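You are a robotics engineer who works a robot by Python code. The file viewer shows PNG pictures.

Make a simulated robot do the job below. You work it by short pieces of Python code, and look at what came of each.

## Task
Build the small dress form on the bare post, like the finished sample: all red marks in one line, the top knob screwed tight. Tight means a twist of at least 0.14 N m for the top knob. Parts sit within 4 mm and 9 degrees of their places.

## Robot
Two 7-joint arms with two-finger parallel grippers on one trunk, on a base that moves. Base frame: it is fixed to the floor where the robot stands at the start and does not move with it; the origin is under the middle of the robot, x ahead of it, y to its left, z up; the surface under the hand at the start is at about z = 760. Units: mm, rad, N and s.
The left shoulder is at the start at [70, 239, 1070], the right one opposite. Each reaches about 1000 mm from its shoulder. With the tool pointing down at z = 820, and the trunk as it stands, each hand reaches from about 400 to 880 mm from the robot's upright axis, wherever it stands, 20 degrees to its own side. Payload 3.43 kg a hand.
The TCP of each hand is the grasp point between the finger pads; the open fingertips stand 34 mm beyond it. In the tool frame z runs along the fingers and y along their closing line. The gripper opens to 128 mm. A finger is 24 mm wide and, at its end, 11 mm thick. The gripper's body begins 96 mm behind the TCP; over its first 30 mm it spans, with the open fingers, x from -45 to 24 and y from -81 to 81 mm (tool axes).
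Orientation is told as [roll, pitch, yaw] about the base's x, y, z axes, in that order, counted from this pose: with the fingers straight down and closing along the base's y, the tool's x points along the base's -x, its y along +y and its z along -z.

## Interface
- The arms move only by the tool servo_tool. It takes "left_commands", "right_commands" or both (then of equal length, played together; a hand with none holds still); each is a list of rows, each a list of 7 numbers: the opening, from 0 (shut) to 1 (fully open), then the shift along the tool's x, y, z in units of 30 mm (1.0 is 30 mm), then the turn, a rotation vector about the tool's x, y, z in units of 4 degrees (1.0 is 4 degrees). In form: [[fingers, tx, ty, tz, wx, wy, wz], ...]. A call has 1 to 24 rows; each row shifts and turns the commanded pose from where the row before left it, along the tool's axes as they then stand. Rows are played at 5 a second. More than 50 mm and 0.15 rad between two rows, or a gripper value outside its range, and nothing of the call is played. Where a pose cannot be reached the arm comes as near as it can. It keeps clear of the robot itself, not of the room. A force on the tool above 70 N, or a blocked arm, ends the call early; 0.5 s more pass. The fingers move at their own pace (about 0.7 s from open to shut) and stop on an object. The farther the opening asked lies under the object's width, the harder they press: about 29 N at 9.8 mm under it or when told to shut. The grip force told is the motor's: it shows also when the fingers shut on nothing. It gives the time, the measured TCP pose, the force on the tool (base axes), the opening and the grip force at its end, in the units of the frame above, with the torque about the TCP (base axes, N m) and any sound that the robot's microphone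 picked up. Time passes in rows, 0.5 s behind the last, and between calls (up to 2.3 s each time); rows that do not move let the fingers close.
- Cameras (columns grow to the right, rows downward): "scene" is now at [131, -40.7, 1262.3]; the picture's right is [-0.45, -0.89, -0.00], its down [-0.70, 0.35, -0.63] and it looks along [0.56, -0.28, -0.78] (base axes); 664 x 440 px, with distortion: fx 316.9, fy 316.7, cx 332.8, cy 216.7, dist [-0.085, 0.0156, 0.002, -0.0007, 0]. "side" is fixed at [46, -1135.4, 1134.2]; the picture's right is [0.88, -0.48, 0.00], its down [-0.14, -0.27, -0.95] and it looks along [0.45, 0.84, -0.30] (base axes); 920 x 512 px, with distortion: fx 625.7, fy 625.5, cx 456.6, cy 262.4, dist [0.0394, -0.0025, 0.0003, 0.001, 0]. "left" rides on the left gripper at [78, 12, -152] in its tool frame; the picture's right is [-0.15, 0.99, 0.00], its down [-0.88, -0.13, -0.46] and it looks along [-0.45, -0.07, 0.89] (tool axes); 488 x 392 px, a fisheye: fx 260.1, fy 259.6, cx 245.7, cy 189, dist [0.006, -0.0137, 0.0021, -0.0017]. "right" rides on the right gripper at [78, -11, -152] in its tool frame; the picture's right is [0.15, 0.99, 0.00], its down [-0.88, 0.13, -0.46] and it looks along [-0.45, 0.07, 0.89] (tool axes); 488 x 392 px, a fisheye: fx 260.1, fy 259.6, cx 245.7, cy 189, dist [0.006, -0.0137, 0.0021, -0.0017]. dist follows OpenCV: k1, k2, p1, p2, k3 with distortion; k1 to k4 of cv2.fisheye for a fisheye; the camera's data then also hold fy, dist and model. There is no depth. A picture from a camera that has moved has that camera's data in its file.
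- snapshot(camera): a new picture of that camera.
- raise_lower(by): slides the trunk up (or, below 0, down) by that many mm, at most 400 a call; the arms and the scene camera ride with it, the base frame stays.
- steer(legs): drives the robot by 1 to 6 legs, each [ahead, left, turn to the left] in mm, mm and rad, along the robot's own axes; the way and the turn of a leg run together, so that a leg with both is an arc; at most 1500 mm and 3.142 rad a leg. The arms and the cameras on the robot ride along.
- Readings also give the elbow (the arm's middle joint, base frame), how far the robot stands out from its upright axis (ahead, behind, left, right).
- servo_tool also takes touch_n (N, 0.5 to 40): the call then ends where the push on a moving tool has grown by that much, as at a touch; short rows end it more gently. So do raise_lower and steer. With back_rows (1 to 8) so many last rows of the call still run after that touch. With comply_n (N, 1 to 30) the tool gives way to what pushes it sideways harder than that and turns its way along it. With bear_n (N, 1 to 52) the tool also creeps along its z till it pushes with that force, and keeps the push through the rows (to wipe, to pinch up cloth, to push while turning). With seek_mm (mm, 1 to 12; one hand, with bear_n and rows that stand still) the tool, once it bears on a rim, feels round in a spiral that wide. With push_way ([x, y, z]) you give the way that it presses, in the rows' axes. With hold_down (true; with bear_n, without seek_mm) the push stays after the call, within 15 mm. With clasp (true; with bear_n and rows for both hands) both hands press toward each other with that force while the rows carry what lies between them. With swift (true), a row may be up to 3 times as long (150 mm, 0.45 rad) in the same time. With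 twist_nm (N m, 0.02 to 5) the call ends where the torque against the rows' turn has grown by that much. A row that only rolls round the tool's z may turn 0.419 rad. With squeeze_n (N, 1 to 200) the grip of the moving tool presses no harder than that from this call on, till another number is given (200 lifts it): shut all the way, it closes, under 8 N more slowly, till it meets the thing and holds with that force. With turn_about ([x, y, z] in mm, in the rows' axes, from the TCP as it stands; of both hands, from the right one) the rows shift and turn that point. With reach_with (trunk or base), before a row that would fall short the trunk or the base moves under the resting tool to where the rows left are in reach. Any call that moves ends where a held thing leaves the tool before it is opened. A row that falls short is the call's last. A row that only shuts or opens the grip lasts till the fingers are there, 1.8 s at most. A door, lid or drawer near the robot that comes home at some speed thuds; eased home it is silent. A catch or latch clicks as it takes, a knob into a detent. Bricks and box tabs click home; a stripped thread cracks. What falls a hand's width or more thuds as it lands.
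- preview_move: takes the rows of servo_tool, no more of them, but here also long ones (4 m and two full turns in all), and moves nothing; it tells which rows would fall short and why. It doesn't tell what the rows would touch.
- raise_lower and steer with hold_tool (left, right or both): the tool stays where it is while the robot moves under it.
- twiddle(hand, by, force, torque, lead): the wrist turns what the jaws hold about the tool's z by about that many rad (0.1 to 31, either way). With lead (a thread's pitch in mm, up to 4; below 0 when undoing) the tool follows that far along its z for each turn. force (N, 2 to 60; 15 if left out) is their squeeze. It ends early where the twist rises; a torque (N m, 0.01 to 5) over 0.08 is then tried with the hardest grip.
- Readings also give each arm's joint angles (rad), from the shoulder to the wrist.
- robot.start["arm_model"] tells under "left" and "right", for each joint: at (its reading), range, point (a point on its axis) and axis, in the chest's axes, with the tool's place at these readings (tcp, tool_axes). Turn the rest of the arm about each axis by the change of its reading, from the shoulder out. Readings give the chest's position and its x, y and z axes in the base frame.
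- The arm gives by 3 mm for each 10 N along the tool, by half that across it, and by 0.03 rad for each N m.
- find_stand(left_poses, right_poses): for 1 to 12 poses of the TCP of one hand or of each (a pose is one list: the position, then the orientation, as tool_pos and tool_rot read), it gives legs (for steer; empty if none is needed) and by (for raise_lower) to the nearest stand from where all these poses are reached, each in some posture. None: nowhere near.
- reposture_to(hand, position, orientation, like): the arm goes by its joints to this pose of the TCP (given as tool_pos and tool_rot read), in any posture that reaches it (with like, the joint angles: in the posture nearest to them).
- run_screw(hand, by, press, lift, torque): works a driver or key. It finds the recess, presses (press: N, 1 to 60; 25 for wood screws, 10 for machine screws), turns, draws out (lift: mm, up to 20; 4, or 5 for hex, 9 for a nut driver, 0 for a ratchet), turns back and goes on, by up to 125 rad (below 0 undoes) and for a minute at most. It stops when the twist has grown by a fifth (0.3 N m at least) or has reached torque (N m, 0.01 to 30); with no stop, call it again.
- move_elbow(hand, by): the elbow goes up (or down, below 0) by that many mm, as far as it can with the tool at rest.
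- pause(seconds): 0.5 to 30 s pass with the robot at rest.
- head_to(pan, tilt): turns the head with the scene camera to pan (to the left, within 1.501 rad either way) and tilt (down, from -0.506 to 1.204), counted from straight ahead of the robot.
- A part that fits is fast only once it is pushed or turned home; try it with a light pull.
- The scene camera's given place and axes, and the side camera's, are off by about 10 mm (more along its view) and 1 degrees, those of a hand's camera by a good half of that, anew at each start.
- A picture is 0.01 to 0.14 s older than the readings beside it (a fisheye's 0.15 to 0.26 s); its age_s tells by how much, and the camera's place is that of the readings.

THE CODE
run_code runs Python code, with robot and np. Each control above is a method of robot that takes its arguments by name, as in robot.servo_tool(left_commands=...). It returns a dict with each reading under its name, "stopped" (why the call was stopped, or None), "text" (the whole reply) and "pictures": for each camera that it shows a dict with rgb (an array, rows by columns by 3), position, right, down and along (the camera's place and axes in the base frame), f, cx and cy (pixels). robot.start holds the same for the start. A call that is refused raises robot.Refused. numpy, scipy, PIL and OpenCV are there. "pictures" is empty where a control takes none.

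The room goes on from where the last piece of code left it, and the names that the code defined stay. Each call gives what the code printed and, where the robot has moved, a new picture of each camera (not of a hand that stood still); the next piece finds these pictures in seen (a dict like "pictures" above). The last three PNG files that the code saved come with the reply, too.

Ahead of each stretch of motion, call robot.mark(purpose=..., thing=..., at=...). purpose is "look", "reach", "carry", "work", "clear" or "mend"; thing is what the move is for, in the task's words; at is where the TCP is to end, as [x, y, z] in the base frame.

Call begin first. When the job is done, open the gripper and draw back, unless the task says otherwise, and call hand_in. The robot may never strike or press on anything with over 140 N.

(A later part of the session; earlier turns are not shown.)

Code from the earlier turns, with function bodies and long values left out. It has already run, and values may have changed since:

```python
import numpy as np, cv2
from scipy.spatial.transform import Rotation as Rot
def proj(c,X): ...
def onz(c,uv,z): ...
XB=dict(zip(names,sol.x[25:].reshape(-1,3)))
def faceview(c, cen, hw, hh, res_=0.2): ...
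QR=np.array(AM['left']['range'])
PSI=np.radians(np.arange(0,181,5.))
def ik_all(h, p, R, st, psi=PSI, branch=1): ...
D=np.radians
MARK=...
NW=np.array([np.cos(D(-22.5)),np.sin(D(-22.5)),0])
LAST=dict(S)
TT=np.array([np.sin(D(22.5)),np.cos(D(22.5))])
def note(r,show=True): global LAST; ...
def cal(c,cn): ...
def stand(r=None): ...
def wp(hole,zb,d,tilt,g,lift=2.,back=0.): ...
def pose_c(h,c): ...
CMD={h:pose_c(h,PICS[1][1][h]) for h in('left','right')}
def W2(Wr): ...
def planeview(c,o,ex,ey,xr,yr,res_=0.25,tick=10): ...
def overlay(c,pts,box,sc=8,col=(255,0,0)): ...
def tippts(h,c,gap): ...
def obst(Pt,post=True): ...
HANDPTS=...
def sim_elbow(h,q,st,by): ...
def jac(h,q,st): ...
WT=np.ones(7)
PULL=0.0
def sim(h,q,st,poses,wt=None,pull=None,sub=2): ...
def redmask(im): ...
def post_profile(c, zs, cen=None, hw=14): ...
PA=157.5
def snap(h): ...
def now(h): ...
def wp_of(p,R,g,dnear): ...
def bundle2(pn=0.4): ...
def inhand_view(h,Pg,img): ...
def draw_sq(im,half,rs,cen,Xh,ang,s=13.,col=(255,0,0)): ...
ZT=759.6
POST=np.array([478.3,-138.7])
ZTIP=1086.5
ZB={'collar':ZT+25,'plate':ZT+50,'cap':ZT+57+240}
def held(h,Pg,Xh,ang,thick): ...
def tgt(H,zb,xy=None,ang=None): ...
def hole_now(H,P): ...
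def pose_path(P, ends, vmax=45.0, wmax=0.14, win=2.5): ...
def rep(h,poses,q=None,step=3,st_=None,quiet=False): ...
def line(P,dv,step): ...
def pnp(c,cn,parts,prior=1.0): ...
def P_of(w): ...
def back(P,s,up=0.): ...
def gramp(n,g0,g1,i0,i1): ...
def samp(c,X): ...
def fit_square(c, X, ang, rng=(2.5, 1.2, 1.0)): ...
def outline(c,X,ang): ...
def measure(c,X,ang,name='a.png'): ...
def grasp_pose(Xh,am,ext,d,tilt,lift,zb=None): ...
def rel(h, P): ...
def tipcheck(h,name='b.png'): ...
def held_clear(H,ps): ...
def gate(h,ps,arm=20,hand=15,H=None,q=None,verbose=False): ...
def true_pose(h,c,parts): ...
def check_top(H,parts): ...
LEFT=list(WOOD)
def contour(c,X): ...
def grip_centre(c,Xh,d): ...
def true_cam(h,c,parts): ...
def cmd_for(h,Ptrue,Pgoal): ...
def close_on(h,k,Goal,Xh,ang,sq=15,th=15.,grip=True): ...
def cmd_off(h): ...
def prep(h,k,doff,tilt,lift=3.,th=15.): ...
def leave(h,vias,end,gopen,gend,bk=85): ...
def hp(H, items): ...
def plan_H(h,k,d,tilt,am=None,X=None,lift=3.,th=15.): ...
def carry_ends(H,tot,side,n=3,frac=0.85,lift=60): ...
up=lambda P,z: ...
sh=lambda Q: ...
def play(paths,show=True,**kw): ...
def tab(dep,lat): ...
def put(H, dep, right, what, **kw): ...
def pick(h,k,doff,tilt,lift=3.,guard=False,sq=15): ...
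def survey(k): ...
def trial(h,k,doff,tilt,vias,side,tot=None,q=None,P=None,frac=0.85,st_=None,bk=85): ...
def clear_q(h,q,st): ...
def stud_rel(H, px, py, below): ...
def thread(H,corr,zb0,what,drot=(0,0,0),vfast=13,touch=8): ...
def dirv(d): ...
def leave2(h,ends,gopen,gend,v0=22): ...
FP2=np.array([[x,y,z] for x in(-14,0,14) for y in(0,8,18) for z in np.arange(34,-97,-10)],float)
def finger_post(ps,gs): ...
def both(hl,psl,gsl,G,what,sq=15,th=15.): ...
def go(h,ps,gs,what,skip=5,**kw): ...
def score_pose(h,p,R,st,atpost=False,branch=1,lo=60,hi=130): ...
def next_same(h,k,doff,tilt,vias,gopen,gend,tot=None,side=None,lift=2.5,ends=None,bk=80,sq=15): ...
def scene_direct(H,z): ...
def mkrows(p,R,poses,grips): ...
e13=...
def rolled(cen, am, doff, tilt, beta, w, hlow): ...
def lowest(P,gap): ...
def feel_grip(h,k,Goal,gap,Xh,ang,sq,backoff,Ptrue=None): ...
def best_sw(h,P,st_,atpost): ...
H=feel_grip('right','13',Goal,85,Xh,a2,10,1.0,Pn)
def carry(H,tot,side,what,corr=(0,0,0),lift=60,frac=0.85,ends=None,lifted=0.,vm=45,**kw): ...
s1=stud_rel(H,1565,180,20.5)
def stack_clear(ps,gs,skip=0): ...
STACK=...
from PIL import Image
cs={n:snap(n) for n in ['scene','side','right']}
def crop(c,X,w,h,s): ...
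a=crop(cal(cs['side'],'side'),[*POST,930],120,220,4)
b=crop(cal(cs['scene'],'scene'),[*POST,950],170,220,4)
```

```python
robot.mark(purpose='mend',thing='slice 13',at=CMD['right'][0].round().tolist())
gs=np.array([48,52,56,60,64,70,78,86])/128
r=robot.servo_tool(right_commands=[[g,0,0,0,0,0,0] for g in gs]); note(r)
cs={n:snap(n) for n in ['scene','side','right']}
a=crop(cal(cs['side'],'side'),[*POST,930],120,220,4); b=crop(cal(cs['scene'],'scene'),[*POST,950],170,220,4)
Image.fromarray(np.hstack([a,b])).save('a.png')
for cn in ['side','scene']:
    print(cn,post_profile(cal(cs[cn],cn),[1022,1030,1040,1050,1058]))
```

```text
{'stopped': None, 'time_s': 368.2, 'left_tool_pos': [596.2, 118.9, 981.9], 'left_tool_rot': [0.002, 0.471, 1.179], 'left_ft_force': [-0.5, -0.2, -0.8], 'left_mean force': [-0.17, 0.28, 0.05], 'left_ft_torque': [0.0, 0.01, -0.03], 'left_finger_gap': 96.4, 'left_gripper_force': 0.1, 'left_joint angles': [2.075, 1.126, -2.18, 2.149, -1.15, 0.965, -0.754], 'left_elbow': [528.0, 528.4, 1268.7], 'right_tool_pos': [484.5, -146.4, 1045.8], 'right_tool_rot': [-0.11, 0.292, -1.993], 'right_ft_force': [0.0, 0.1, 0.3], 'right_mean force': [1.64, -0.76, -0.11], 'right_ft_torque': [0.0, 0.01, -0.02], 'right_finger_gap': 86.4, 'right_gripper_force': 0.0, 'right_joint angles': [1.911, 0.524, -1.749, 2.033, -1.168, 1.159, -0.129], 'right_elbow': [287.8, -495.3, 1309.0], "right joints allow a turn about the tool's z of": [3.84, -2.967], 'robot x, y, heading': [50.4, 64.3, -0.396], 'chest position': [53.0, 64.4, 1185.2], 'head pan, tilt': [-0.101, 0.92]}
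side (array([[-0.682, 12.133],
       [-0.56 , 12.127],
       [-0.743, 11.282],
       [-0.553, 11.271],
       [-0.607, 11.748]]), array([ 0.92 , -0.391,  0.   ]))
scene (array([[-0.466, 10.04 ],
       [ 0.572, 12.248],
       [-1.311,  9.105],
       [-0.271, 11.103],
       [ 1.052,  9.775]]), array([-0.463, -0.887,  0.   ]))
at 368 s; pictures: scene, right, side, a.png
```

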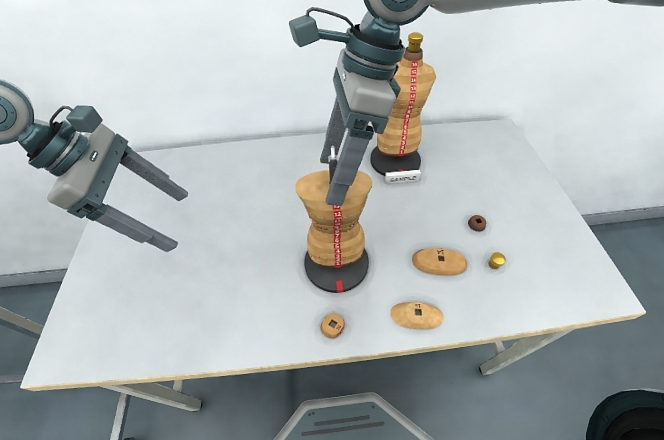

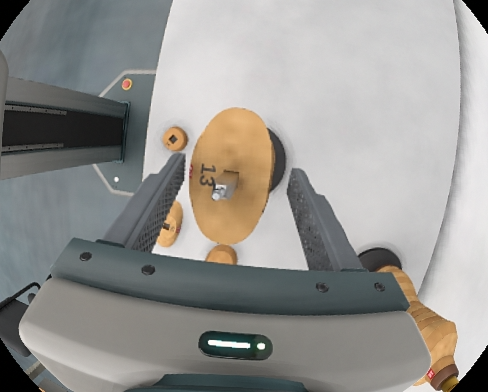

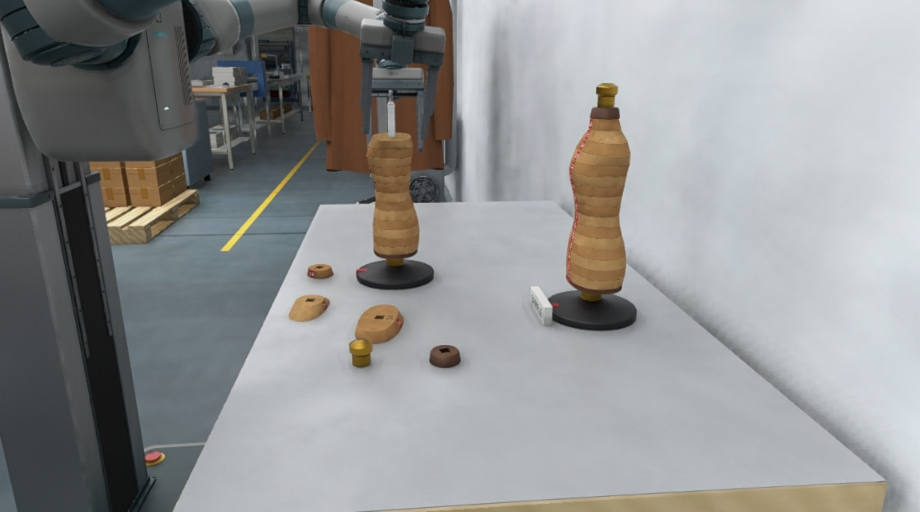

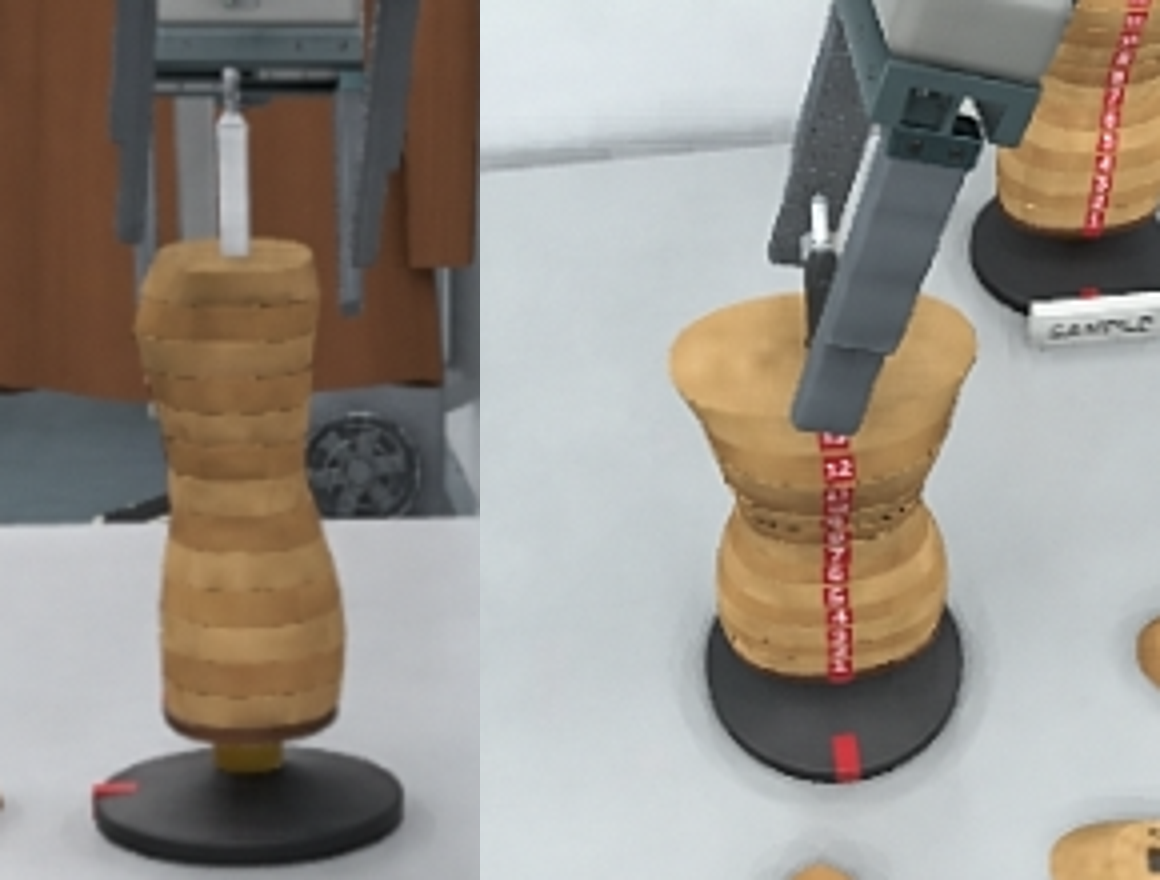

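```python
c0=cal(robot.start['pictures']['side'],'side'); print('start',post_profile(c0,[1022,1030,1040,1050,1058])[0].T.round(2))
imgs=[snap('side') for _ in range(6)]; c1=dict(imgs[0]); c1['rgb']=np.mean([i['rgb'] for i in imgs],0).astype(np.uint8); c1=cal(c1,'side')
print('now',post_profile(c1,[1022,1030,1040,1050,1058])[0].T.round(2))
a=crop(c0,[*POST,770],100,50,8); b=crop(c1,[*POST,770],100,50,8)
d=np.clip(128+2*(b.astype(int)-a.astype(int)),0,255).astype(np.uint8)
Image.fromarray(np.vstack([a,b,d])).save('a.png')
im=faceview(c1,(*POST,1000),70,100,0.2)
print(im.shape)
SAMP=np.array([678,-441.])
im2=faceview(c1,(*SAMP,1000),70,100,0.2)
for z in np.arange(906.6,1090,15):
    y=int(round((1100-z)/0.2))
    im[y,::6]=(0,0,255); im2[y,::6]=(0,0,255)
Image.fromarray(np.hstack([im,im2])).save('b.png')
```

```text
start [[-0.51 -0.43 -0.26 -0.41 -0.24]
 [12.05 12.11 12.08 11.25 11.31]]
now [[-0.7  -0.56 -0.74 -0.55 -0.64]
 [12.18 12.12 11.29 11.28 11.81]]
(1000, 700, 3)
at 368 s; pictures: a.png, b.png
```

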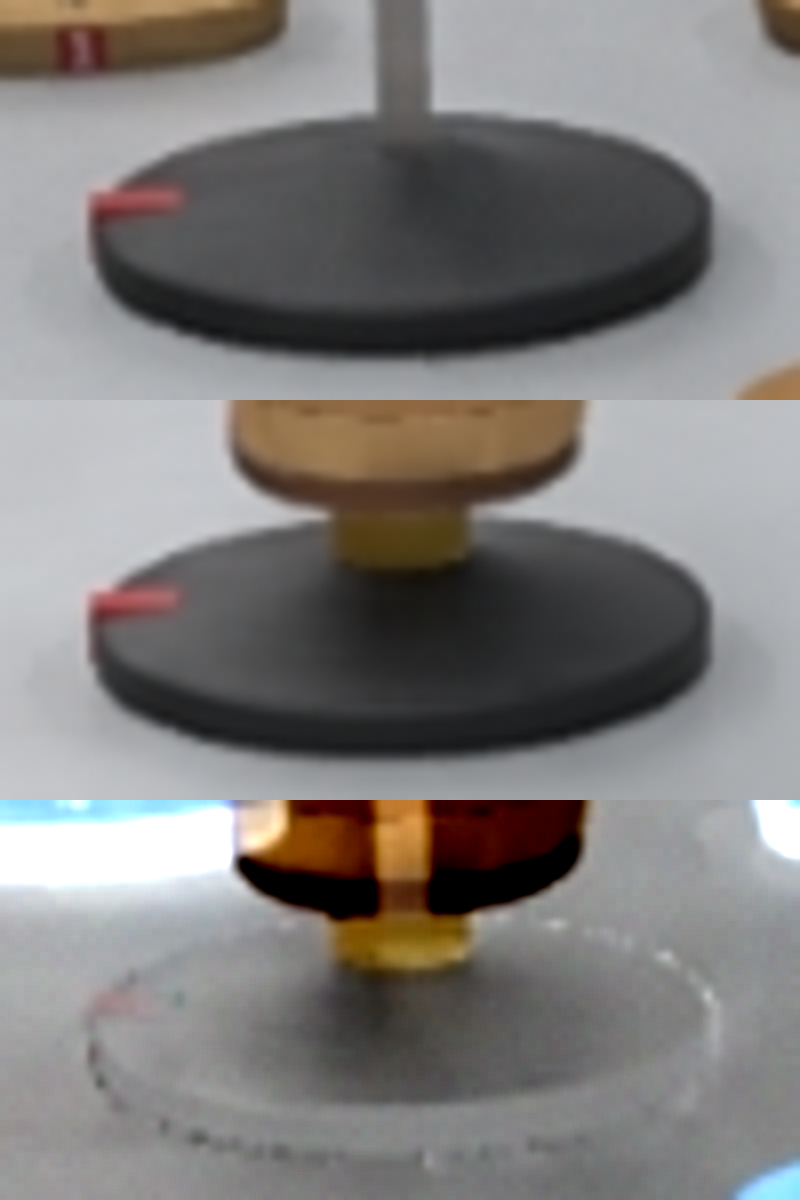

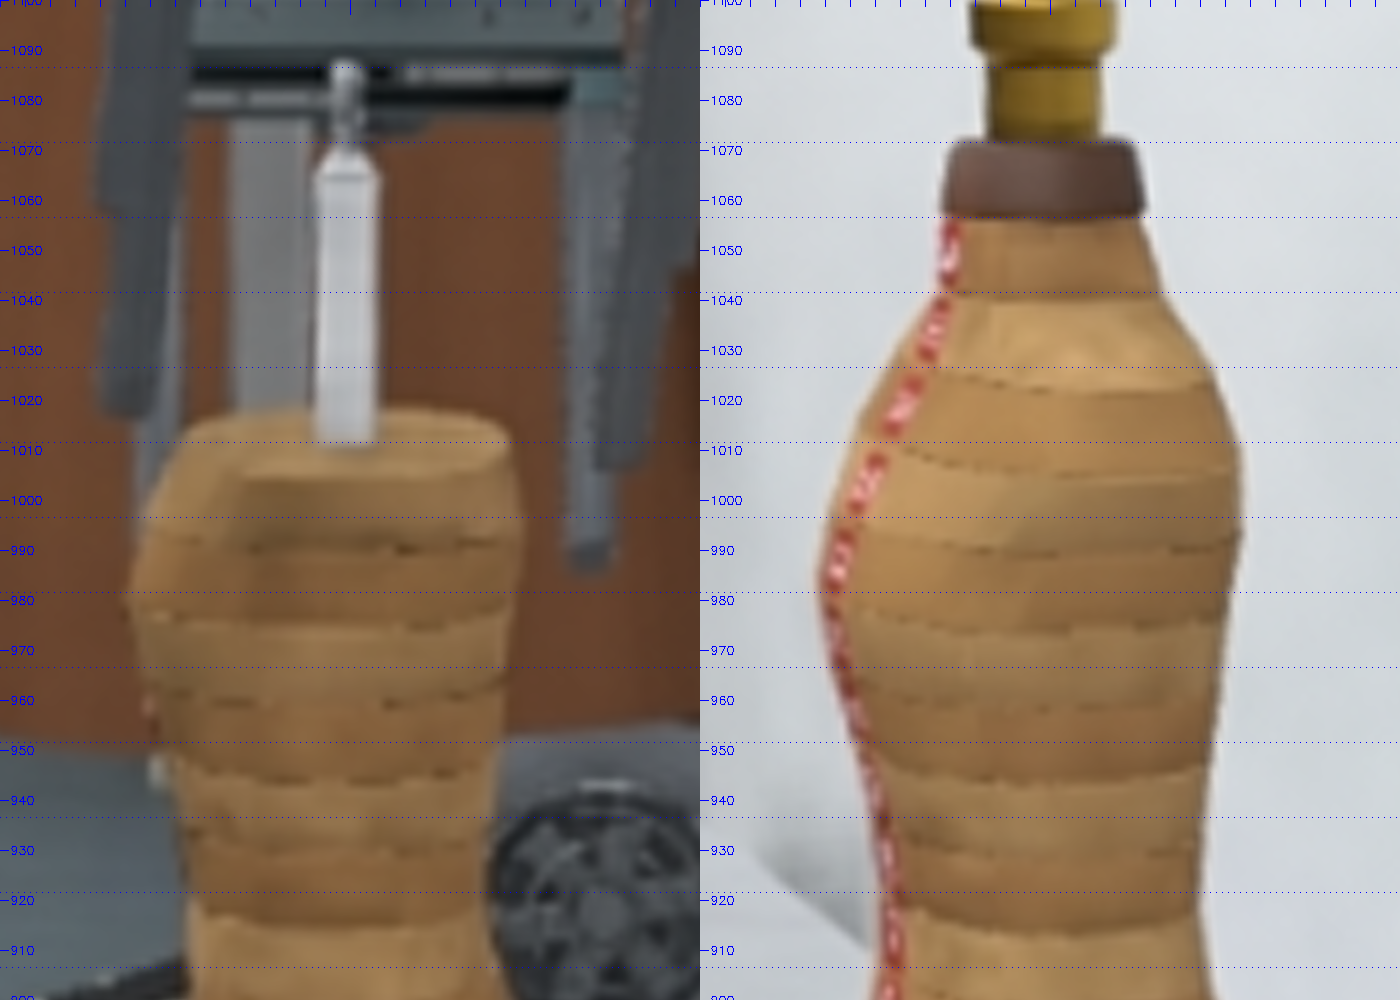

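```python
STACK=ZB['14']
if '13' in LEFT: LEFT.remove('13')
print(LEFT)
# silhouette of the stack in the side camera
def sil(c,cen,zs,lo,hi):
    d=np.array(cen[:2])-c['position'][:2]; d/=np.linalg.norm(d); rt=np.array([d[1],-d[0],0]); us=np.arange(lo,hi,0.1); out=[]
    for z in zs:
        X=np.array([*cen,z])+us[:,None]*rt; uv=proj(c,X).astype(np.float32)[None]
        g=cv2.remap(c['rgb'].astype(np.float32),uv[...,0],uv[...,1],cv2.INTER_CUBIC)
        gr=np.linalg.norm(np.gradient(cv2.GaussianBlur(g,(15,1),0)[0],axis=0),axis=1); j=gr.argmax(); kk=np.arange(max(j-10,0),min(j+11,len(us)))
        out.append((us[kk]*gr[kk]**3).sum()/(gr[kk]**3).sum())
    return np.array(out)
im=faceview(c1,(*POST,910),60,115,0.2)
for z in np.arange(816.6,1020,15): im[int(round((1025-z)/0.2)),::6]=(0,0,255)
Image.fromarray(im).save('a.png')
cS=cal(snap('scene'),'scene')
for uv in [(100,383.5),(330,362),(450,347),(600,323)]:
    X=onz(cS,np.array([uv],float),ZT); X=np.array(X).reshape(-1)[:3]; print(uv,X.round(),(X[:2]@NW[:2]).round(1),(X[:2]@TT).round(1))
Image.fromarray(cS['rgb'][200:400,280:600]).resize((1600,1000),Image.BICUBIC).save('b.png')
```

```text
['14', '15', '16']
(100, 383.5) [469. 366. 760.] 293.2 517.4
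(330, 362) [303. -28. 760.] 290.5 89.8
(450, 347) [ 214. -236.  760.] 287.9 -135.7
(600, 323) [  91. -528.  760.] 286.0 -453.5
at 368 s; pictures: a.png, b.png
```

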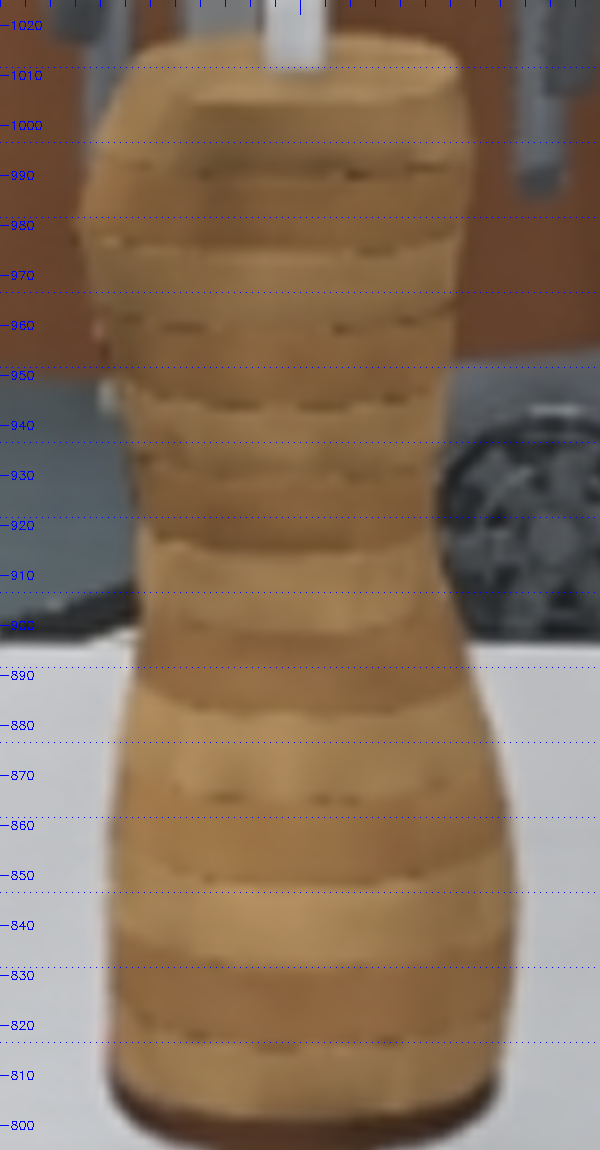

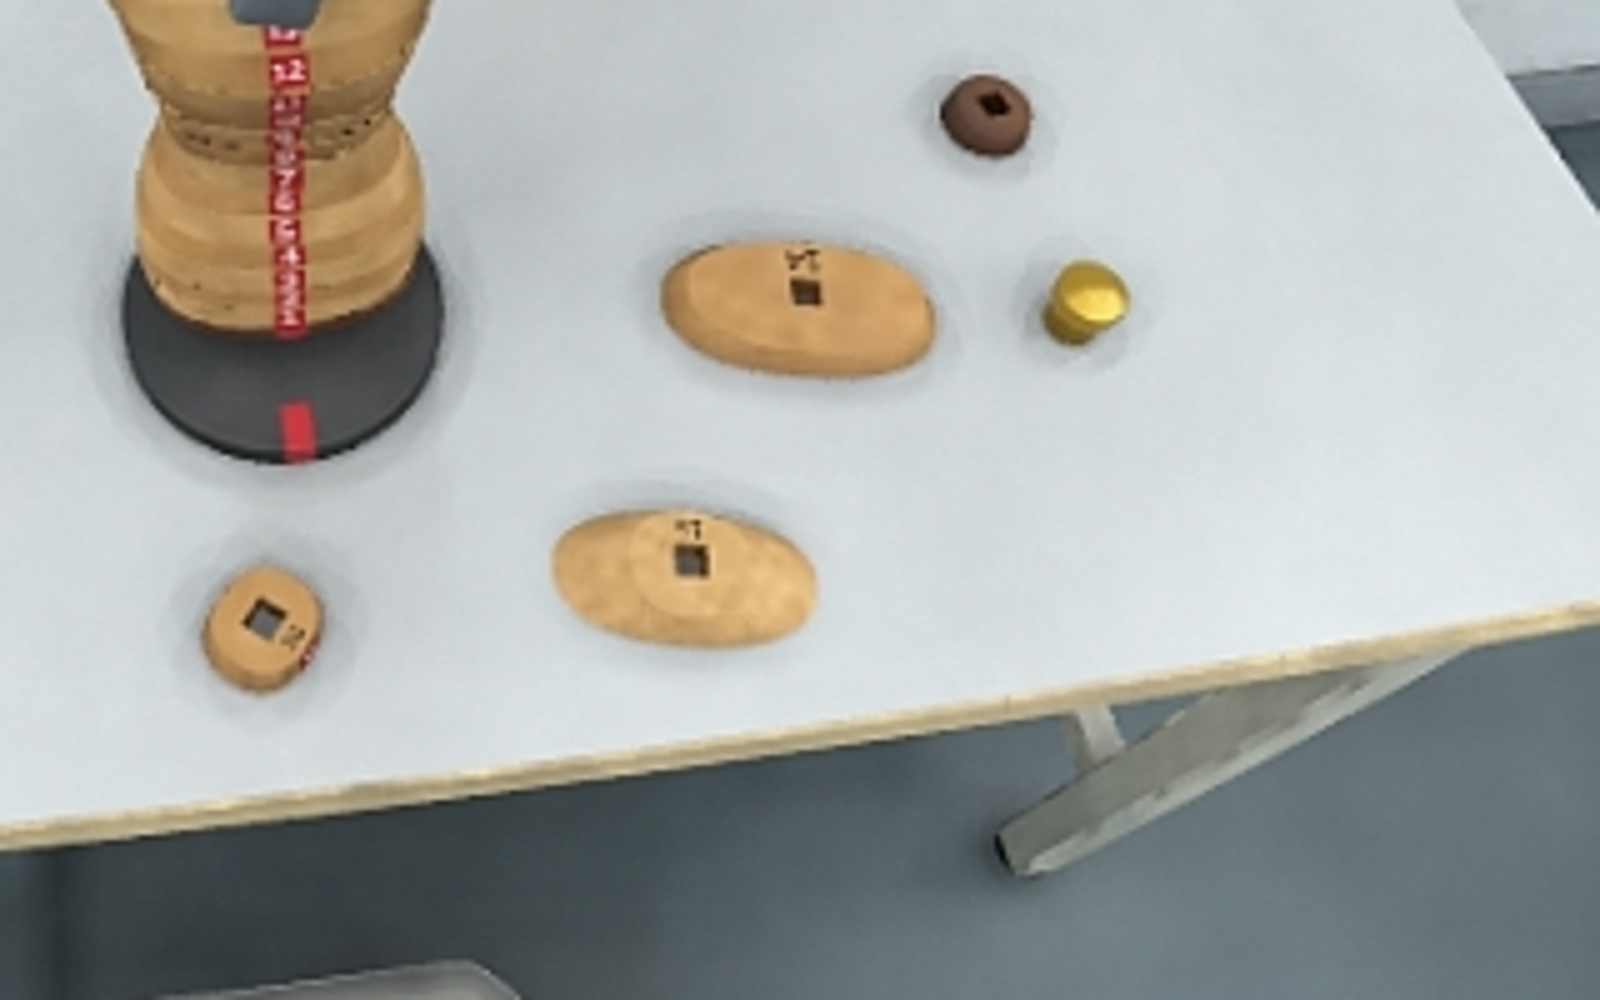

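```python
h='right'
print(CMD[h][0].round(1),now(h)[0].round(1),np.degrees(Rot.from_matrix(now(h)[1]@CMD[h][1].T).as_rotvec()).round(2))
G14=rolled(XB['14'][:2],MARK['14'],-90,27,8.5,61,2.5)
print(XB['14'],G14[0].round(1))
P=CMD[h]
ends=[back(P,45),P_of(wp(tab(520,-75),1025,45,20,1)),P_of(wp(tab(570,-165),940,-30,25,1)),P_of(wp(tab(510,-185),860,-95,27,1)),up(G14,45)]
ps=pose_path(P,ends,vmax=[25,45,45,45,45]); gs=np.full(len(ps),86/128)
print(stack_clear(ps,gs,3),finger_post(ps,gs)); gate(h,ps,hand=12,verbose=True)
```

```text
[ 484.3 -147.  1045.5] [ 485.5 -144.8 1046.4] [-0.64 -1.24 -0.19]
[ 366.569 -335.91   774.507] [ 366.6 -326.5  802. ]
(27, 28) (21, 0)
rows 29 clear arm/hand [78. 58.] at [23  3] held [99 99] e 0.380 margins [0.95 0.93 0.57 0.18 0.88 0.31 0.09] sw 96 | right hand would fall short: row 13, 14, 15 (row 13: joint 6, 7 at its end (1 is at the shoulder); short by 15.0 mm and 0.122 rad; another posture of the arm reaches the last pose; with reach_with the robot looks for a place from which the rows are in reach) | NOT OK
0 [ 484. -149. 1051.] [ 1.9   0.53 -1.74  2.   -1.13  1.18 -0.17] e0.000 sw102 [94. 58.]
3 [ 474. -195. 1080.] [ 1.97  0.65 -1.74  2.06 -1.14  1.2  -0.1 ] e0.000 sw101 [141.  58.]
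6 [ 451. -278. 1055.] [ 2.02  0.88 -1.85  2.23 -1.4   1.11  0.26] e0.000 sw100 [180.  78.]
9 [ 453. -310. 1028.] [ 2.01  0.91 -1.92  2.31 -1.64  1.12  0.77] e0.000 sw102 [178.  83.]
12 [ 455. -340. 1002.] [ 1.97  0.9  -1.97  2.34 -1.85  1.21  1.26] e0.000 sw104 [172. 110.]
15 [ 454. -365.  974.] [ 1.91  0.85 -1.99  2.33 -1.96  1.35  1.72] e0.000 sw106 [161. 113.]
18 [ 435. -364.  945.] [ 1.84  0.75 -2.    2.33 -1.97  1.52  2.21] e0.000 sw107 [132.  96.]
21 [ 414. -360.  916.] [ 1.76  0.67 -2.    2.28 -1.89  1.65  2.63] e0.000 sw108 [ 96. 105.]
24 [ 391. -349.  883.] [ 1.65  0.67 -1.95  2.19 -1.81  1.69  2.91] e0.097 sw105 [ 87. 120.]
27 [ 369. -328.  850.] [ 1.46  0.78 -1.77  2.08 -1.83  1.69  2.91] e0.357 sw97 [132. 128.]
28 [ 367. -327.  847.] [ 1.43  0.79 -1.75  2.07 -1.84  1.69  2.91] e0.380 sw96 [137. 126.]
rows 29 min clear arm/hand [78. 58.] max e 0.380 limit margin [0.95 0.93 0.57 0.18 0.88 0.31 0.09] end sw 96
at 368 s; pictures: scene, side
```

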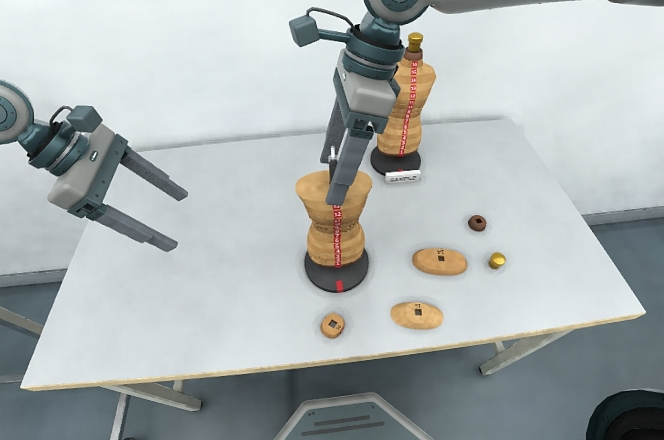

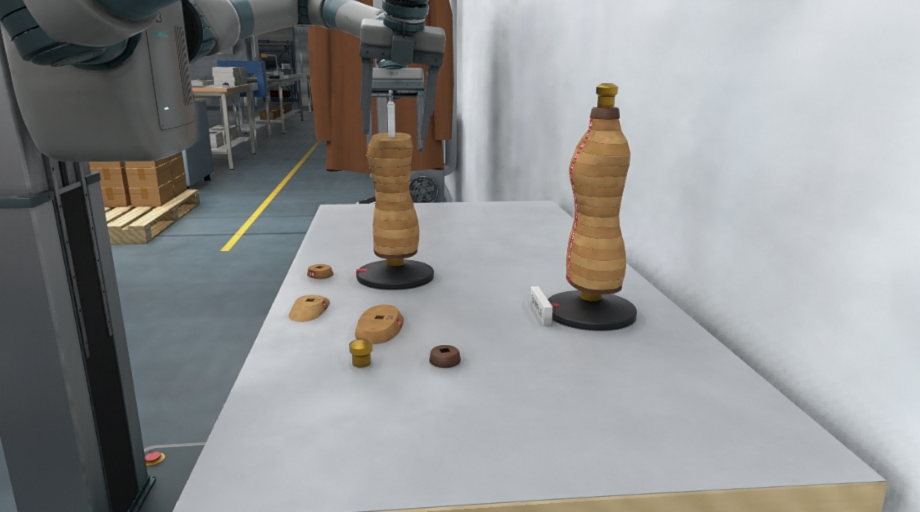

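```python
print(QR.round(2), WT, PULL); print(np.degrees(PSI).round()); print(stand())
```

```text
[[-1.15  2.97]
 [-0.4   2.57]
 [-2.57  2.57]
 [ 0.03  2.51]
 [-2.86  2.86]
 [-2.01  2.01]
 [-3.    3.  ]] [1. 1. 1. 1. 1. 1. 1.] 0.0
[  0.   5.  10.  15.  20.  25.  30.  35.  40.  45.  50.  55.  60.  65.  70.  75.  80.  85.  90.  95. 100. 105. 110. 115. 120. 125. 130. 135. 140. 145. 150. 155. 160.
 165. 170. 175. 180.]
(np.float64(49.30937508646444), np.float64(65.94249400244885), np.float64(-0.3958834941806371), np.float64(1185.7))
at 368 s; pictures: none, as the robot has not moved
```

```python
st=stand(); np.set_printoptions(linewidth=200,suppress=True)
for k,beta in(('14',8.5),('15',0.)):
  for tilt in(27,15,0,-15):
    G=rolled(XB[k][:2],MARK[k],-90,tilt,beta,61,2.5)
    o=ik_all('right',G[0],G[1],st); s=score_pose('right',G[0],G[1],st,lo=20,hi=170)
    print(k,'tilt',tilt)
    for i in range(8,32,4): print('  sw',round(np.degrees(PSI[i])),o[0][i].round(2),'s %.2f'%s[i],o[1][i].round())
```

```text
14 tilt 27
  sw 40 [ 0.51  0.4  -0.78  2.18 -2.8   2.54  2.63] s -0.54 [ 167. -399.  845.]
  sw 60 [ 0.76  0.56 -1.12  2.18 -2.35  2.36  3.07] s -0.35 [ 194. -473.  921.]
  sw 80 [ 1.08  0.63 -1.51  2.18 -2.09  2.09 -2.95] s -0.08 [ 233. -514. 1014.]
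  sw 100 [ 1.4   0.59 -1.92  2.18 -1.94  1.79 -2.8 ] s 0.20 [ 278. -519. 1113.]
  sw 120 [ 1.67  0.45 -2.28  2.18 -1.83  1.47 -2.7 ] s 0.29 [ 325. -486. 1206.]
  sw 140 [ 1.87  0.24 -2.56  2.18 -1.75  1.14 -2.62] s 0.01 [ 366. -420. 1281.]
14 tilt 15
  sw 40 [ 0.45  0.47 -0.64  2.27 -2.64  2.39  2.65] s -0.39 [ 131. -420.  845.]
  sw 60 [ 0.69  0.66 -0.99  2.27 -2.33  2.18  3.  ] s -0.18 [ 149. -498.  923.]
  sw 80 [ 1.03  0.76 -1.42  2.27 -2.14  1.91 -3.04] s -0.04 [ 181. -544. 1019.]
  sw 100 [ 1.41  0.74 -1.9   2.27 -2.03  1.61 -2.87] s 0.13 [ 225. -555. 1121.]
  sw 120 [ 1.72  0.6  -2.3   2.27 -1.97  1.3  -2.73] s 0.24 [ 275. -527. 1217.]
  sw 140 [ 1.92  0.38 -2.61  2.27 -1.95  0.99 -2.59] s -0.04 [ 325. -465. 1296.]
14 tilt 0
  sw 40 [ 0.34  0.55 -0.46  2.33 -2.46  2.17  2.62] s -0.16 [  82. -434.  843.]
  sw 60 [ 0.55  0.77 -0.8   2.33 -2.28  1.92  2.89] s 0.08 [  86. -515.  922.]
  sw 80 [ 0.91  0.92 -1.28  2.33 -2.17  1.65  3.1 ] s -0.10 [ 111. -568. 1019.]
  sw 100 [ 1.38  0.92 -1.86  2.33 -2.12  1.36 -2.99] s 0.01 [ 154. -586. 1123.]
  sw 120 [ 1.75  0.77 -2.34  2.33 -2.12  1.07 -2.8 ] s 0.18 [ 209. -567. 1220.]
  sw 140 [-1.19  2.59  0.46  2.33 -2.21  0.78 -2.56] s -0.03 [ 270. -514. 1299.]
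14 tilt -15
  sw 40 [ 0.2   0.59 -0.25  2.34 -2.28  1.93  2.52] s 0.08 [  28. -437.  840.]
  sw 60 [ 0.35  0.85 -0.55  2.34 -2.18  1.65  2.74] s 0.17 [  19. -518.  918.]
  sw 80 [ 0.7   1.05 -1.05  2.34 -2.13  1.37  2.92] s 0.08 [  36. -576. 1015.]
  sw 100 [ 1.29  1.1  -1.78  2.34 -2.14  1.07  3.12] s -0.12 [  77. -602. 1117.]
  sw 120 [ 1.76  0.96 -2.39  2.34 -2.23  0.79 -2.92] s 0.08 [ 136. -595. 1213.]
  sw 140 [-1.15  2.43  0.37  2.34 -2.48  0.54 -2.53] s -0.00 [ 207. -555. 1292.]
15 tilt 27
  sw 40 [ 0.54  0.3  -1.03  2.28 -2.31  2.64 -3.03] s -0.64 [ 194. -363.  836.]
  sw 60 [ 0.81  0.41 -1.34  2.28 -1.98  2.36 -2.72] s -0.35 [ 245. -427.  913.]
  sw 80 [ 1.12  0.43 -1.67  2.28 -1.83  2.03 -2.58] s -0.03 [ 298. -457. 1006.]
  sw 100 [ 1.41  0.35 -2.    2.28 -1.73  1.7  -2.51] s 0.23 [ 349. -448. 1105.]
  sw 120 [ 1.65  0.2  -2.28  2.28 -1.66  1.36 -2.47] s 0.23 [ 390. -403. 1199.]
  sw 140 [ 1.84 -0.   -2.51  2.28 -1.59  1.02 -2.45] s 0.06 [ 417. -325. 1275.]
15 tilt 15
  sw 40 [ 0.48  0.39 -0.91  2.4  -2.32  2.5  -3.11] s -0.49 [ 159. -389.  835.]
  sw 60 [ 0.76  0.52 -1.24  2.4  -2.07  2.22 -2.83] s -0.21 [ 202. -460.  913.]
  sw 80 [ 1.09  0.57 -1.61  2.4  -1.95  1.9  -2.66] s 0.11 [ 253. -498. 1009.]
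  sw 100 [ 1.41  0.5  -1.98  2.4  -1.88  1.57 -2.55] s 0.11 [ 306. -495. 1111.]
  sw 120 [ 1.67  0.35 -2.29  2.4  -1.86  1.24 -2.44] s 0.11 [ 353. -454. 1207.]
  sw 140 [ 1.87  0.14 -2.54  2.4  -1.87  0.91 -2.33] s 0.02 [ 390. -379. 1285.]
15 tilt 0
  sw 40 [ 0.37  0.48 -0.73  2.49 -2.31  2.27  3.04] s -0.27 [ 103. -410.  831.]
  sw 60 [ 0.64  0.66 -1.08  2.49 -2.16  2.   -2.99] s 0.01 [ 136. -490.  909.]
  sw 80 [ 1.    0.74 -1.51  2.49 -2.09  1.7  -2.8 ] s 0.02 [ 183. -537. 1005.]
  sw 100 [ 1.38  0.69 -1.96  2.49 -2.08  1.4  -2.63] s 0.02 [ 238. -544. 1107.]
  sw 120 [ 1.67  0.54 -2.33  2.49 -2.12  1.09 -2.45] s 0.02 [ 296. -512. 1202.]
  sw 140 [ 1.87  0.31 -2.61  2.49 -2.25  0.81 -2.2 ] s -0.04 [ 349. -444. 1280.]
15 tilt -15
  sw 40 [ 0.19  0.55 -0.49  2.54 -2.26  2.02  2.87] s -0.03 [  32. -416.  826.]
  sw 60 [ 0.42  0.78 -0.83  2.54 -2.18  1.74  3.09] s -0.09 [  51. -503.  902.]
  sw 80 [ 0.81  0.92 -1.32  2.54 -2.18  1.46 -2.99] s -0.03 [  92. -560.  995.]
  sw 100 [ 1.28  0.91 -1.9   2.54 -2.23  1.17 -2.78] s -0.03 [ 150. -582. 1094.]
  sw 120 [ 1.65  0.75 -2.37  2.54 -2.36  0.91 -2.51] s -0.03 [ 218. -564. 1187.]
  sw 140 [ 1.85  0.52 -2.69  2.54 -2.63  0.7  -2.12] s -0.12 [ 288. -510. 1263.]
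at 368 s; pictures: none, as the robot has not moved
```

```python
P=CMD[h]
for tl in (27,22):
    G14=rolled(XB['14'][:2],MARK['14'],-90,tl,8.5,61,2.5)
    ends=[back(P,40),P_of(wp(tab(485,-70),1025,95,19,1)),P_of(wp(tab(470,-160),950,150,20,1)),P_of(wp(tab(467,-185),865,205,tl-3,1)),up(G14,45)]
    ps=pose_path(P,ends,vmax=[25,45,45,45,45]); gs=np.full(len(ps),86/128)
    print(stack_clear(ps,gs,3),finger_post(ps,gs)); gate(h,ps,hand=12,verbose=True)
    q1=sim(h,LAST[h+'_joint angles'],stand(),ps+line(ps[-1],[0,0,-45],10))[-1,:7]; print('at grip',q1.round(2))
    Ht=held(h,G14,XB['14'].copy(),MARK['14'],15.); Ht['rad']=60; Ht['seat']=ZB['14']+.5
    e2=carry_ends(Ht,PA-MARK['14']-360,-95*TT,frac=0.85,lift=60); p2=pose_path(G14,e2,vmax=[27,45,45,45,45,14]); p2+=line(p2[-1],[0,0,Ht['seat']-ZTIP-8],20)
    rep(h,p2,q1); print(held_clear(Ht,p2).min(0))
```

```text
(27, 25) (22, 0)
rows 26 clear arm/hand [59. 58.] at [25  0] held [99 99] e 0.000 margins [1.04 0.93 0.65 0.28 1.03 0.21 0.22] sw 101 | every row is in reach | OK
0 [ 484. -149. 1050.] [ 1.9   0.53 -1.74  2.   -1.13  1.18 -0.17] e0.000 sw102 [94. 58.]
3 [ 466. -188. 1077.] [ 1.92  0.63 -1.69  2.02 -1.08  1.27 -0.38] e0.000 sw99 [136.  74.]
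6 [ 420. -255. 1058.] [ 1.85  0.82 -1.66  2.09 -1.09  1.37 -0.88] e0.000 sw94 [172.  77.]
9 [ 399. -290. 1026.] [ 1.77  0.85 -1.65  2.05 -1.09  1.49 -1.34] e0.000 sw93 [179.  85.]
12 [ 380. -322.  994.] [ 1.7   0.86 -1.66  2.03 -1.15  1.61 -1.76] e0.000 sw93 [183. 118.]
15 [ 373. -335.  959.] [ 1.65  0.82 -1.69  2.03 -1.24  1.7  -2.12] e0.000 sw95 [166. 120.]
18 [ 368. -343.  923.] [ 1.59  0.76 -1.73  2.05 -1.37  1.75 -2.45] e0.000 sw96 [140. 104.]
21 [ 366. -340.  885.] [ 1.55  0.69 -1.8   2.12 -1.58  1.78 -2.68] e0.000 sw98 [ 90. 106.]
24 [ 367. -328.  850.] [ 1.51  0.6  -1.9   2.22 -1.81  1.8  -2.78] e0.000 sw101 [60. 98.]
25 [ 367. -327.  847.] [ 1.51  0.59 -1.91  2.23 -1.83  1.8  -2.78] e0.000 sw101 [59. 97.]
rows 26 min clear arm/hand [59. 58.] max e 0.000 limit margin [1.04 0.93 0.65 0.28 1.03 0.21 0.22] end sw 101
at grip [ 1.44  0.58 -1.96  2.18 -1.92  1.76 -2.79]
0 [ 367. -327.  808.] [ 1.44  0.58 -1.95  2.18 -1.91  1.76 -2.79] e0.000 sw102 [59. 97.]
3 [ 370. -323.  868.] [ 1.53  0.59 -1.87  2.21 -1.75  1.82 -2.73] e0.000 sw100 [51. 92.]
6 [ 385. -307.  918.] [ 1.59  0.57 -1.77  2.08 -1.48  1.86 -2.46] e0.000 sw98 [48. 60.]
9 [ 400. -291.  966.] [ 1.65  0.56 -1.7   1.95 -1.25  1.86 -2.17] e0.000 sw96 [80. 35.]
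12 [ 414. -277. 1014.] [ 1.71  0.59 -1.67  1.86 -1.07  1.81 -1.86] e0.000 sw95 [114.  47.]
15 [ 427. -262. 1062.] [ 1.79  0.62 -1.65  1.81 -0.92  1.73 -1.54] e0.000 sw95 [155.  46.]
18 [ 438. -247. 1110.] [ 1.88  0.68 -1.64  1.81 -0.82  1.6  -1.18] e0.000 sw95 [194.  49.]
21 [ 452. -221. 1149.] [ 1.98  0.7  -1.66  1.86 -0.79  1.42 -0.79] e0.000 sw96 [217.  72.]
24 [ 477. -157. 1143.] [ 2.04  0.62 -1.73  1.96 -0.87  1.15 -0.35] e0.000 sw101 [182.  72.]
27 [ 480. -148. 1121.] [ 2.03  0.61 -1.76  2.   -0.93  1.07 -0.28] e0.000 sw103 [157.  71.]
30 [ 480. -148. 1071.] [ 1.97  0.61 -1.82  2.04 -1.02  0.99 -0.27] e0.000 sw104 [114.  68.]
31 [ 480. -148. 1055.] [ 1.95  0.61 -1.83  2.05 -1.05  0.97 -0.26] e0.000 sw105 [100.  63.]
rows 32 min clear arm/hand [42. 31.] max e 0.000 limit margin [0.92 0.96 0.61 0.29 0.95 0.14 0.22] end sw 105
[  0.    194.432]
(28, 3) (22, 0)
rows 26 clear arm/hand [81. 58.] at [25  0] held [99 99] e 0.000 margins [1.04 0.93 0.67 0.24 0.99 0.27 0.19] sw 101 | every row is in reach | OK
0 [ 484. -149. 1050.] [ 1.9   0.53 -1.74  2.   -1.13  1.18 -0.17] e0.000 sw102 [94. 58.]
3 [ 466. -187. 1077.] [ 1.92  0.63 -1.69  2.02 -1.08  1.26 -0.38] e0.000 sw99 [136.  74.]
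6 [ 420. -255. 1058.] [ 1.85  0.82 -1.66  2.09 -1.09  1.37 -0.88] e0.000 sw94 [172.  77.]
9 [ 399. -290. 1026.] [ 1.77  0.85 -1.65  2.05 -1.09  1.49 -1.34] e0.000 sw93 [179.  85.]
12 [ 380. -322.  994.] [ 1.7   0.86 -1.66  2.03 -1.15  1.61 -1.76] e0.000 sw93 [183. 118.]
15 [ 372. -336.  959.] [ 1.65  0.83 -1.68  2.05 -1.26  1.68 -2.12] e0.000 sw94 [169. 122.]
18 [ 366. -344.  923.] [ 1.6   0.8  -1.72  2.09 -1.41  1.71 -2.45] e0.000 sw96 [149. 112.]
21 [ 364. -342.  885.] [ 1.55  0.75 -1.79  2.18 -1.62  1.72 -2.69] e0.000 sw98 [108. 119.]
24 [ 365. -330.  850.] [ 1.51  0.66 -1.88  2.26 -1.85  1.74 -2.81] e0.000 sw100 [ 81. 113.]
25 [ 365. -329.  847.] [ 1.51  0.66 -1.89  2.27 -1.87  1.74 -2.82] e0.000 sw101 [ 81. 112.]
rows 26 min clear arm/hand [81. 58.] max e 0.000 limit margin [1.04 0.93 0.67 0.24 0.99 0.27 0.19] end sw 101
at grip [ 1.43  0.64 -1.94  2.22 -1.97  1.7  -2.82]
0 [ 365. -329.  808.] [ 1.44  0.64 -1.93  2.23 -1.96  1.7  -2.82] e0.000 sw101 [ 81. 112.]
3 [ 368. -326.  868.] [ 1.53  0.65 -1.85  2.26 -1.79  1.77 -2.75] e0.000 sw100 [ 73. 106.]
6 [ 382. -309.  918.] [ 1.59  0.61 -1.75  2.15 -1.53  1.81 -2.46] e0.000 sw97 [64. 70.]
9 [ 397. -291.  966.] [ 1.65  0.6  -1.69  2.03 -1.31  1.82 -2.14] e0.000 sw96 [83. 35.]
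12 [ 411. -276. 1014.] [ 1.72  0.6  -1.65  1.93 -1.12  1.79 -1.82] e0.000 sw95 [111.  47.]
15 [ 425. -260. 1062.] [ 1.8   0.63 -1.63  1.87 -0.98  1.72 -1.49] e0.000 sw94 [149.  46.]
18 [ 437. -245. 1110.] [ 1.89  0.66 -1.62  1.85 -0.88  1.62 -1.13] e0.000 sw95 [189.  49.]
21 [ 452. -218. 1149.] [ 1.98  0.66 -1.64  1.87 -0.84  1.47 -0.73] e0.000 sw96 [213.  70.]
24 [ 478. -155. 1144.] [ 2.04  0.57 -1.7   1.94 -0.9   1.23 -0.31] e0.000 sw102 [183.  72.]
27 [ 481. -145. 1121.] [ 2.03  0.56 -1.74  1.97 -0.95  1.16 -0.24] e0.000 sw103 [158.  71.]
30 [ 481. -145. 1071.] [ 1.97  0.56 -1.79  2.01 -1.04  1.08 -0.22] e0.000 sw104 [112.  68.]
31 [ 481. -145. 1055.] [ 1.94  0.56 -1.81  2.02 -1.07  1.06 -0.22] e0.000 sw105 [97. 62.]
rows 32 min clear arm/hand [61. 35.] max e 0.000 limit margin [0.92 0.96 0.63 0.25 0.91 0.19 0.18] end sw 105
[  0.    194.316]
at 368 s; pictures: scene, side
```

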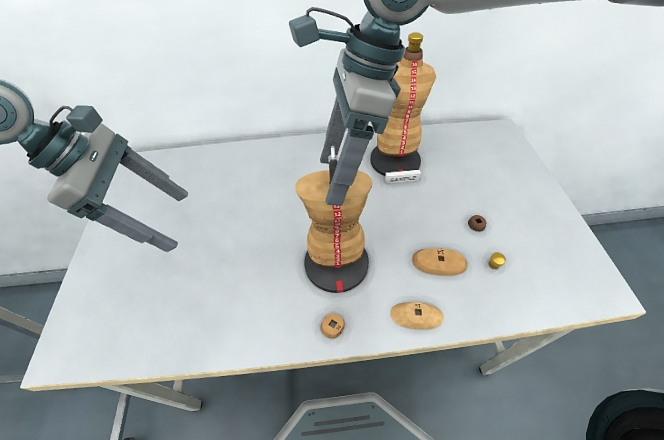

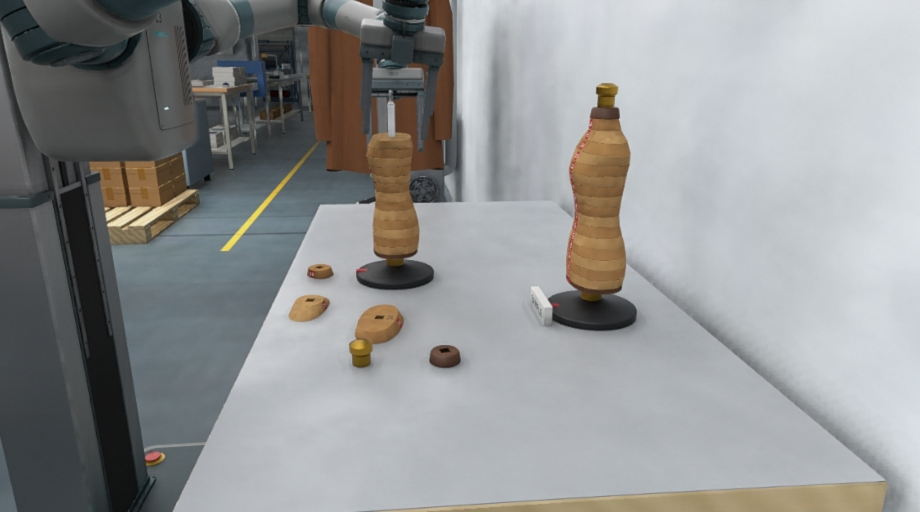

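```python
tl=22; P=CMD[h]
G14=rolled(XB['14'][:2],MARK['14'],-90,tl,8.5,61,2.5)
ends=[back(P,40),P_of(wp(tab(485,-70),1025,95,19,1)),P_of(wp(tab(470,-160),950,150,20,1)),P_of(wp(tab(467,-185),865,205,tl-3,1)),up(G14,45)]
ps=pose_path(P,ends,vmax=[25,45,45,45,45]); gs=np.full(len(ps),86/128)
print(go(h,ps,gs,'slice 14',skip=3))
c=snap(h); Pt,n=true_pose(h,c,LEFT); print(n,(Pt[0]-pose_c(h,c)[0]).round(1),np.degrees(Rot.from_matrix(Pt[1]@pose_c(h,c)[1].T).as_rotvec()).round(2))
cv_=inhand_view(h,Pt,c['rgb']); o14=measure(cv_,XB['14'],MARK['14'])
```

```text
stack (28, 3) fingers (22, 0)
rows 26 clear arm/hand [81. 58.] at [25  0] held [99 99] e 0.000 margins [1.04 0.93 0.67 0.24 0.99 0.27 0.19] sw 101 | every row is in reach | OK
r t 372.1 [ 377.9 -317.1  996.4] err [-2.5  4.8  1.9] [-0.5 -0.3 -0.3] F [-0.2, -0.1, 0.3] gap 86.4 sw 93
r t 375.1 [ 362.9 -326.   849.3] err [-1.9  3.1  2.1] [-0.5 -0.2 -0.2] F [-0.5, 0.3, 0.5] gap 86.4 sw 103
True
0 [0. 0. 0.] [0. 0. 0.]
hole [ 367.49 -334.07  774.51] ang -31.3 size (np.float64(12.85), np.float64(12.98)) | outline ang -33.2 back/front/right/left [-32.8  29.6 -57.2  55.9] | blob (array([ 367.47, -334.11]), np.float64(-31.5))
at 375 s; pictures: scene, right, side, a.png
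```

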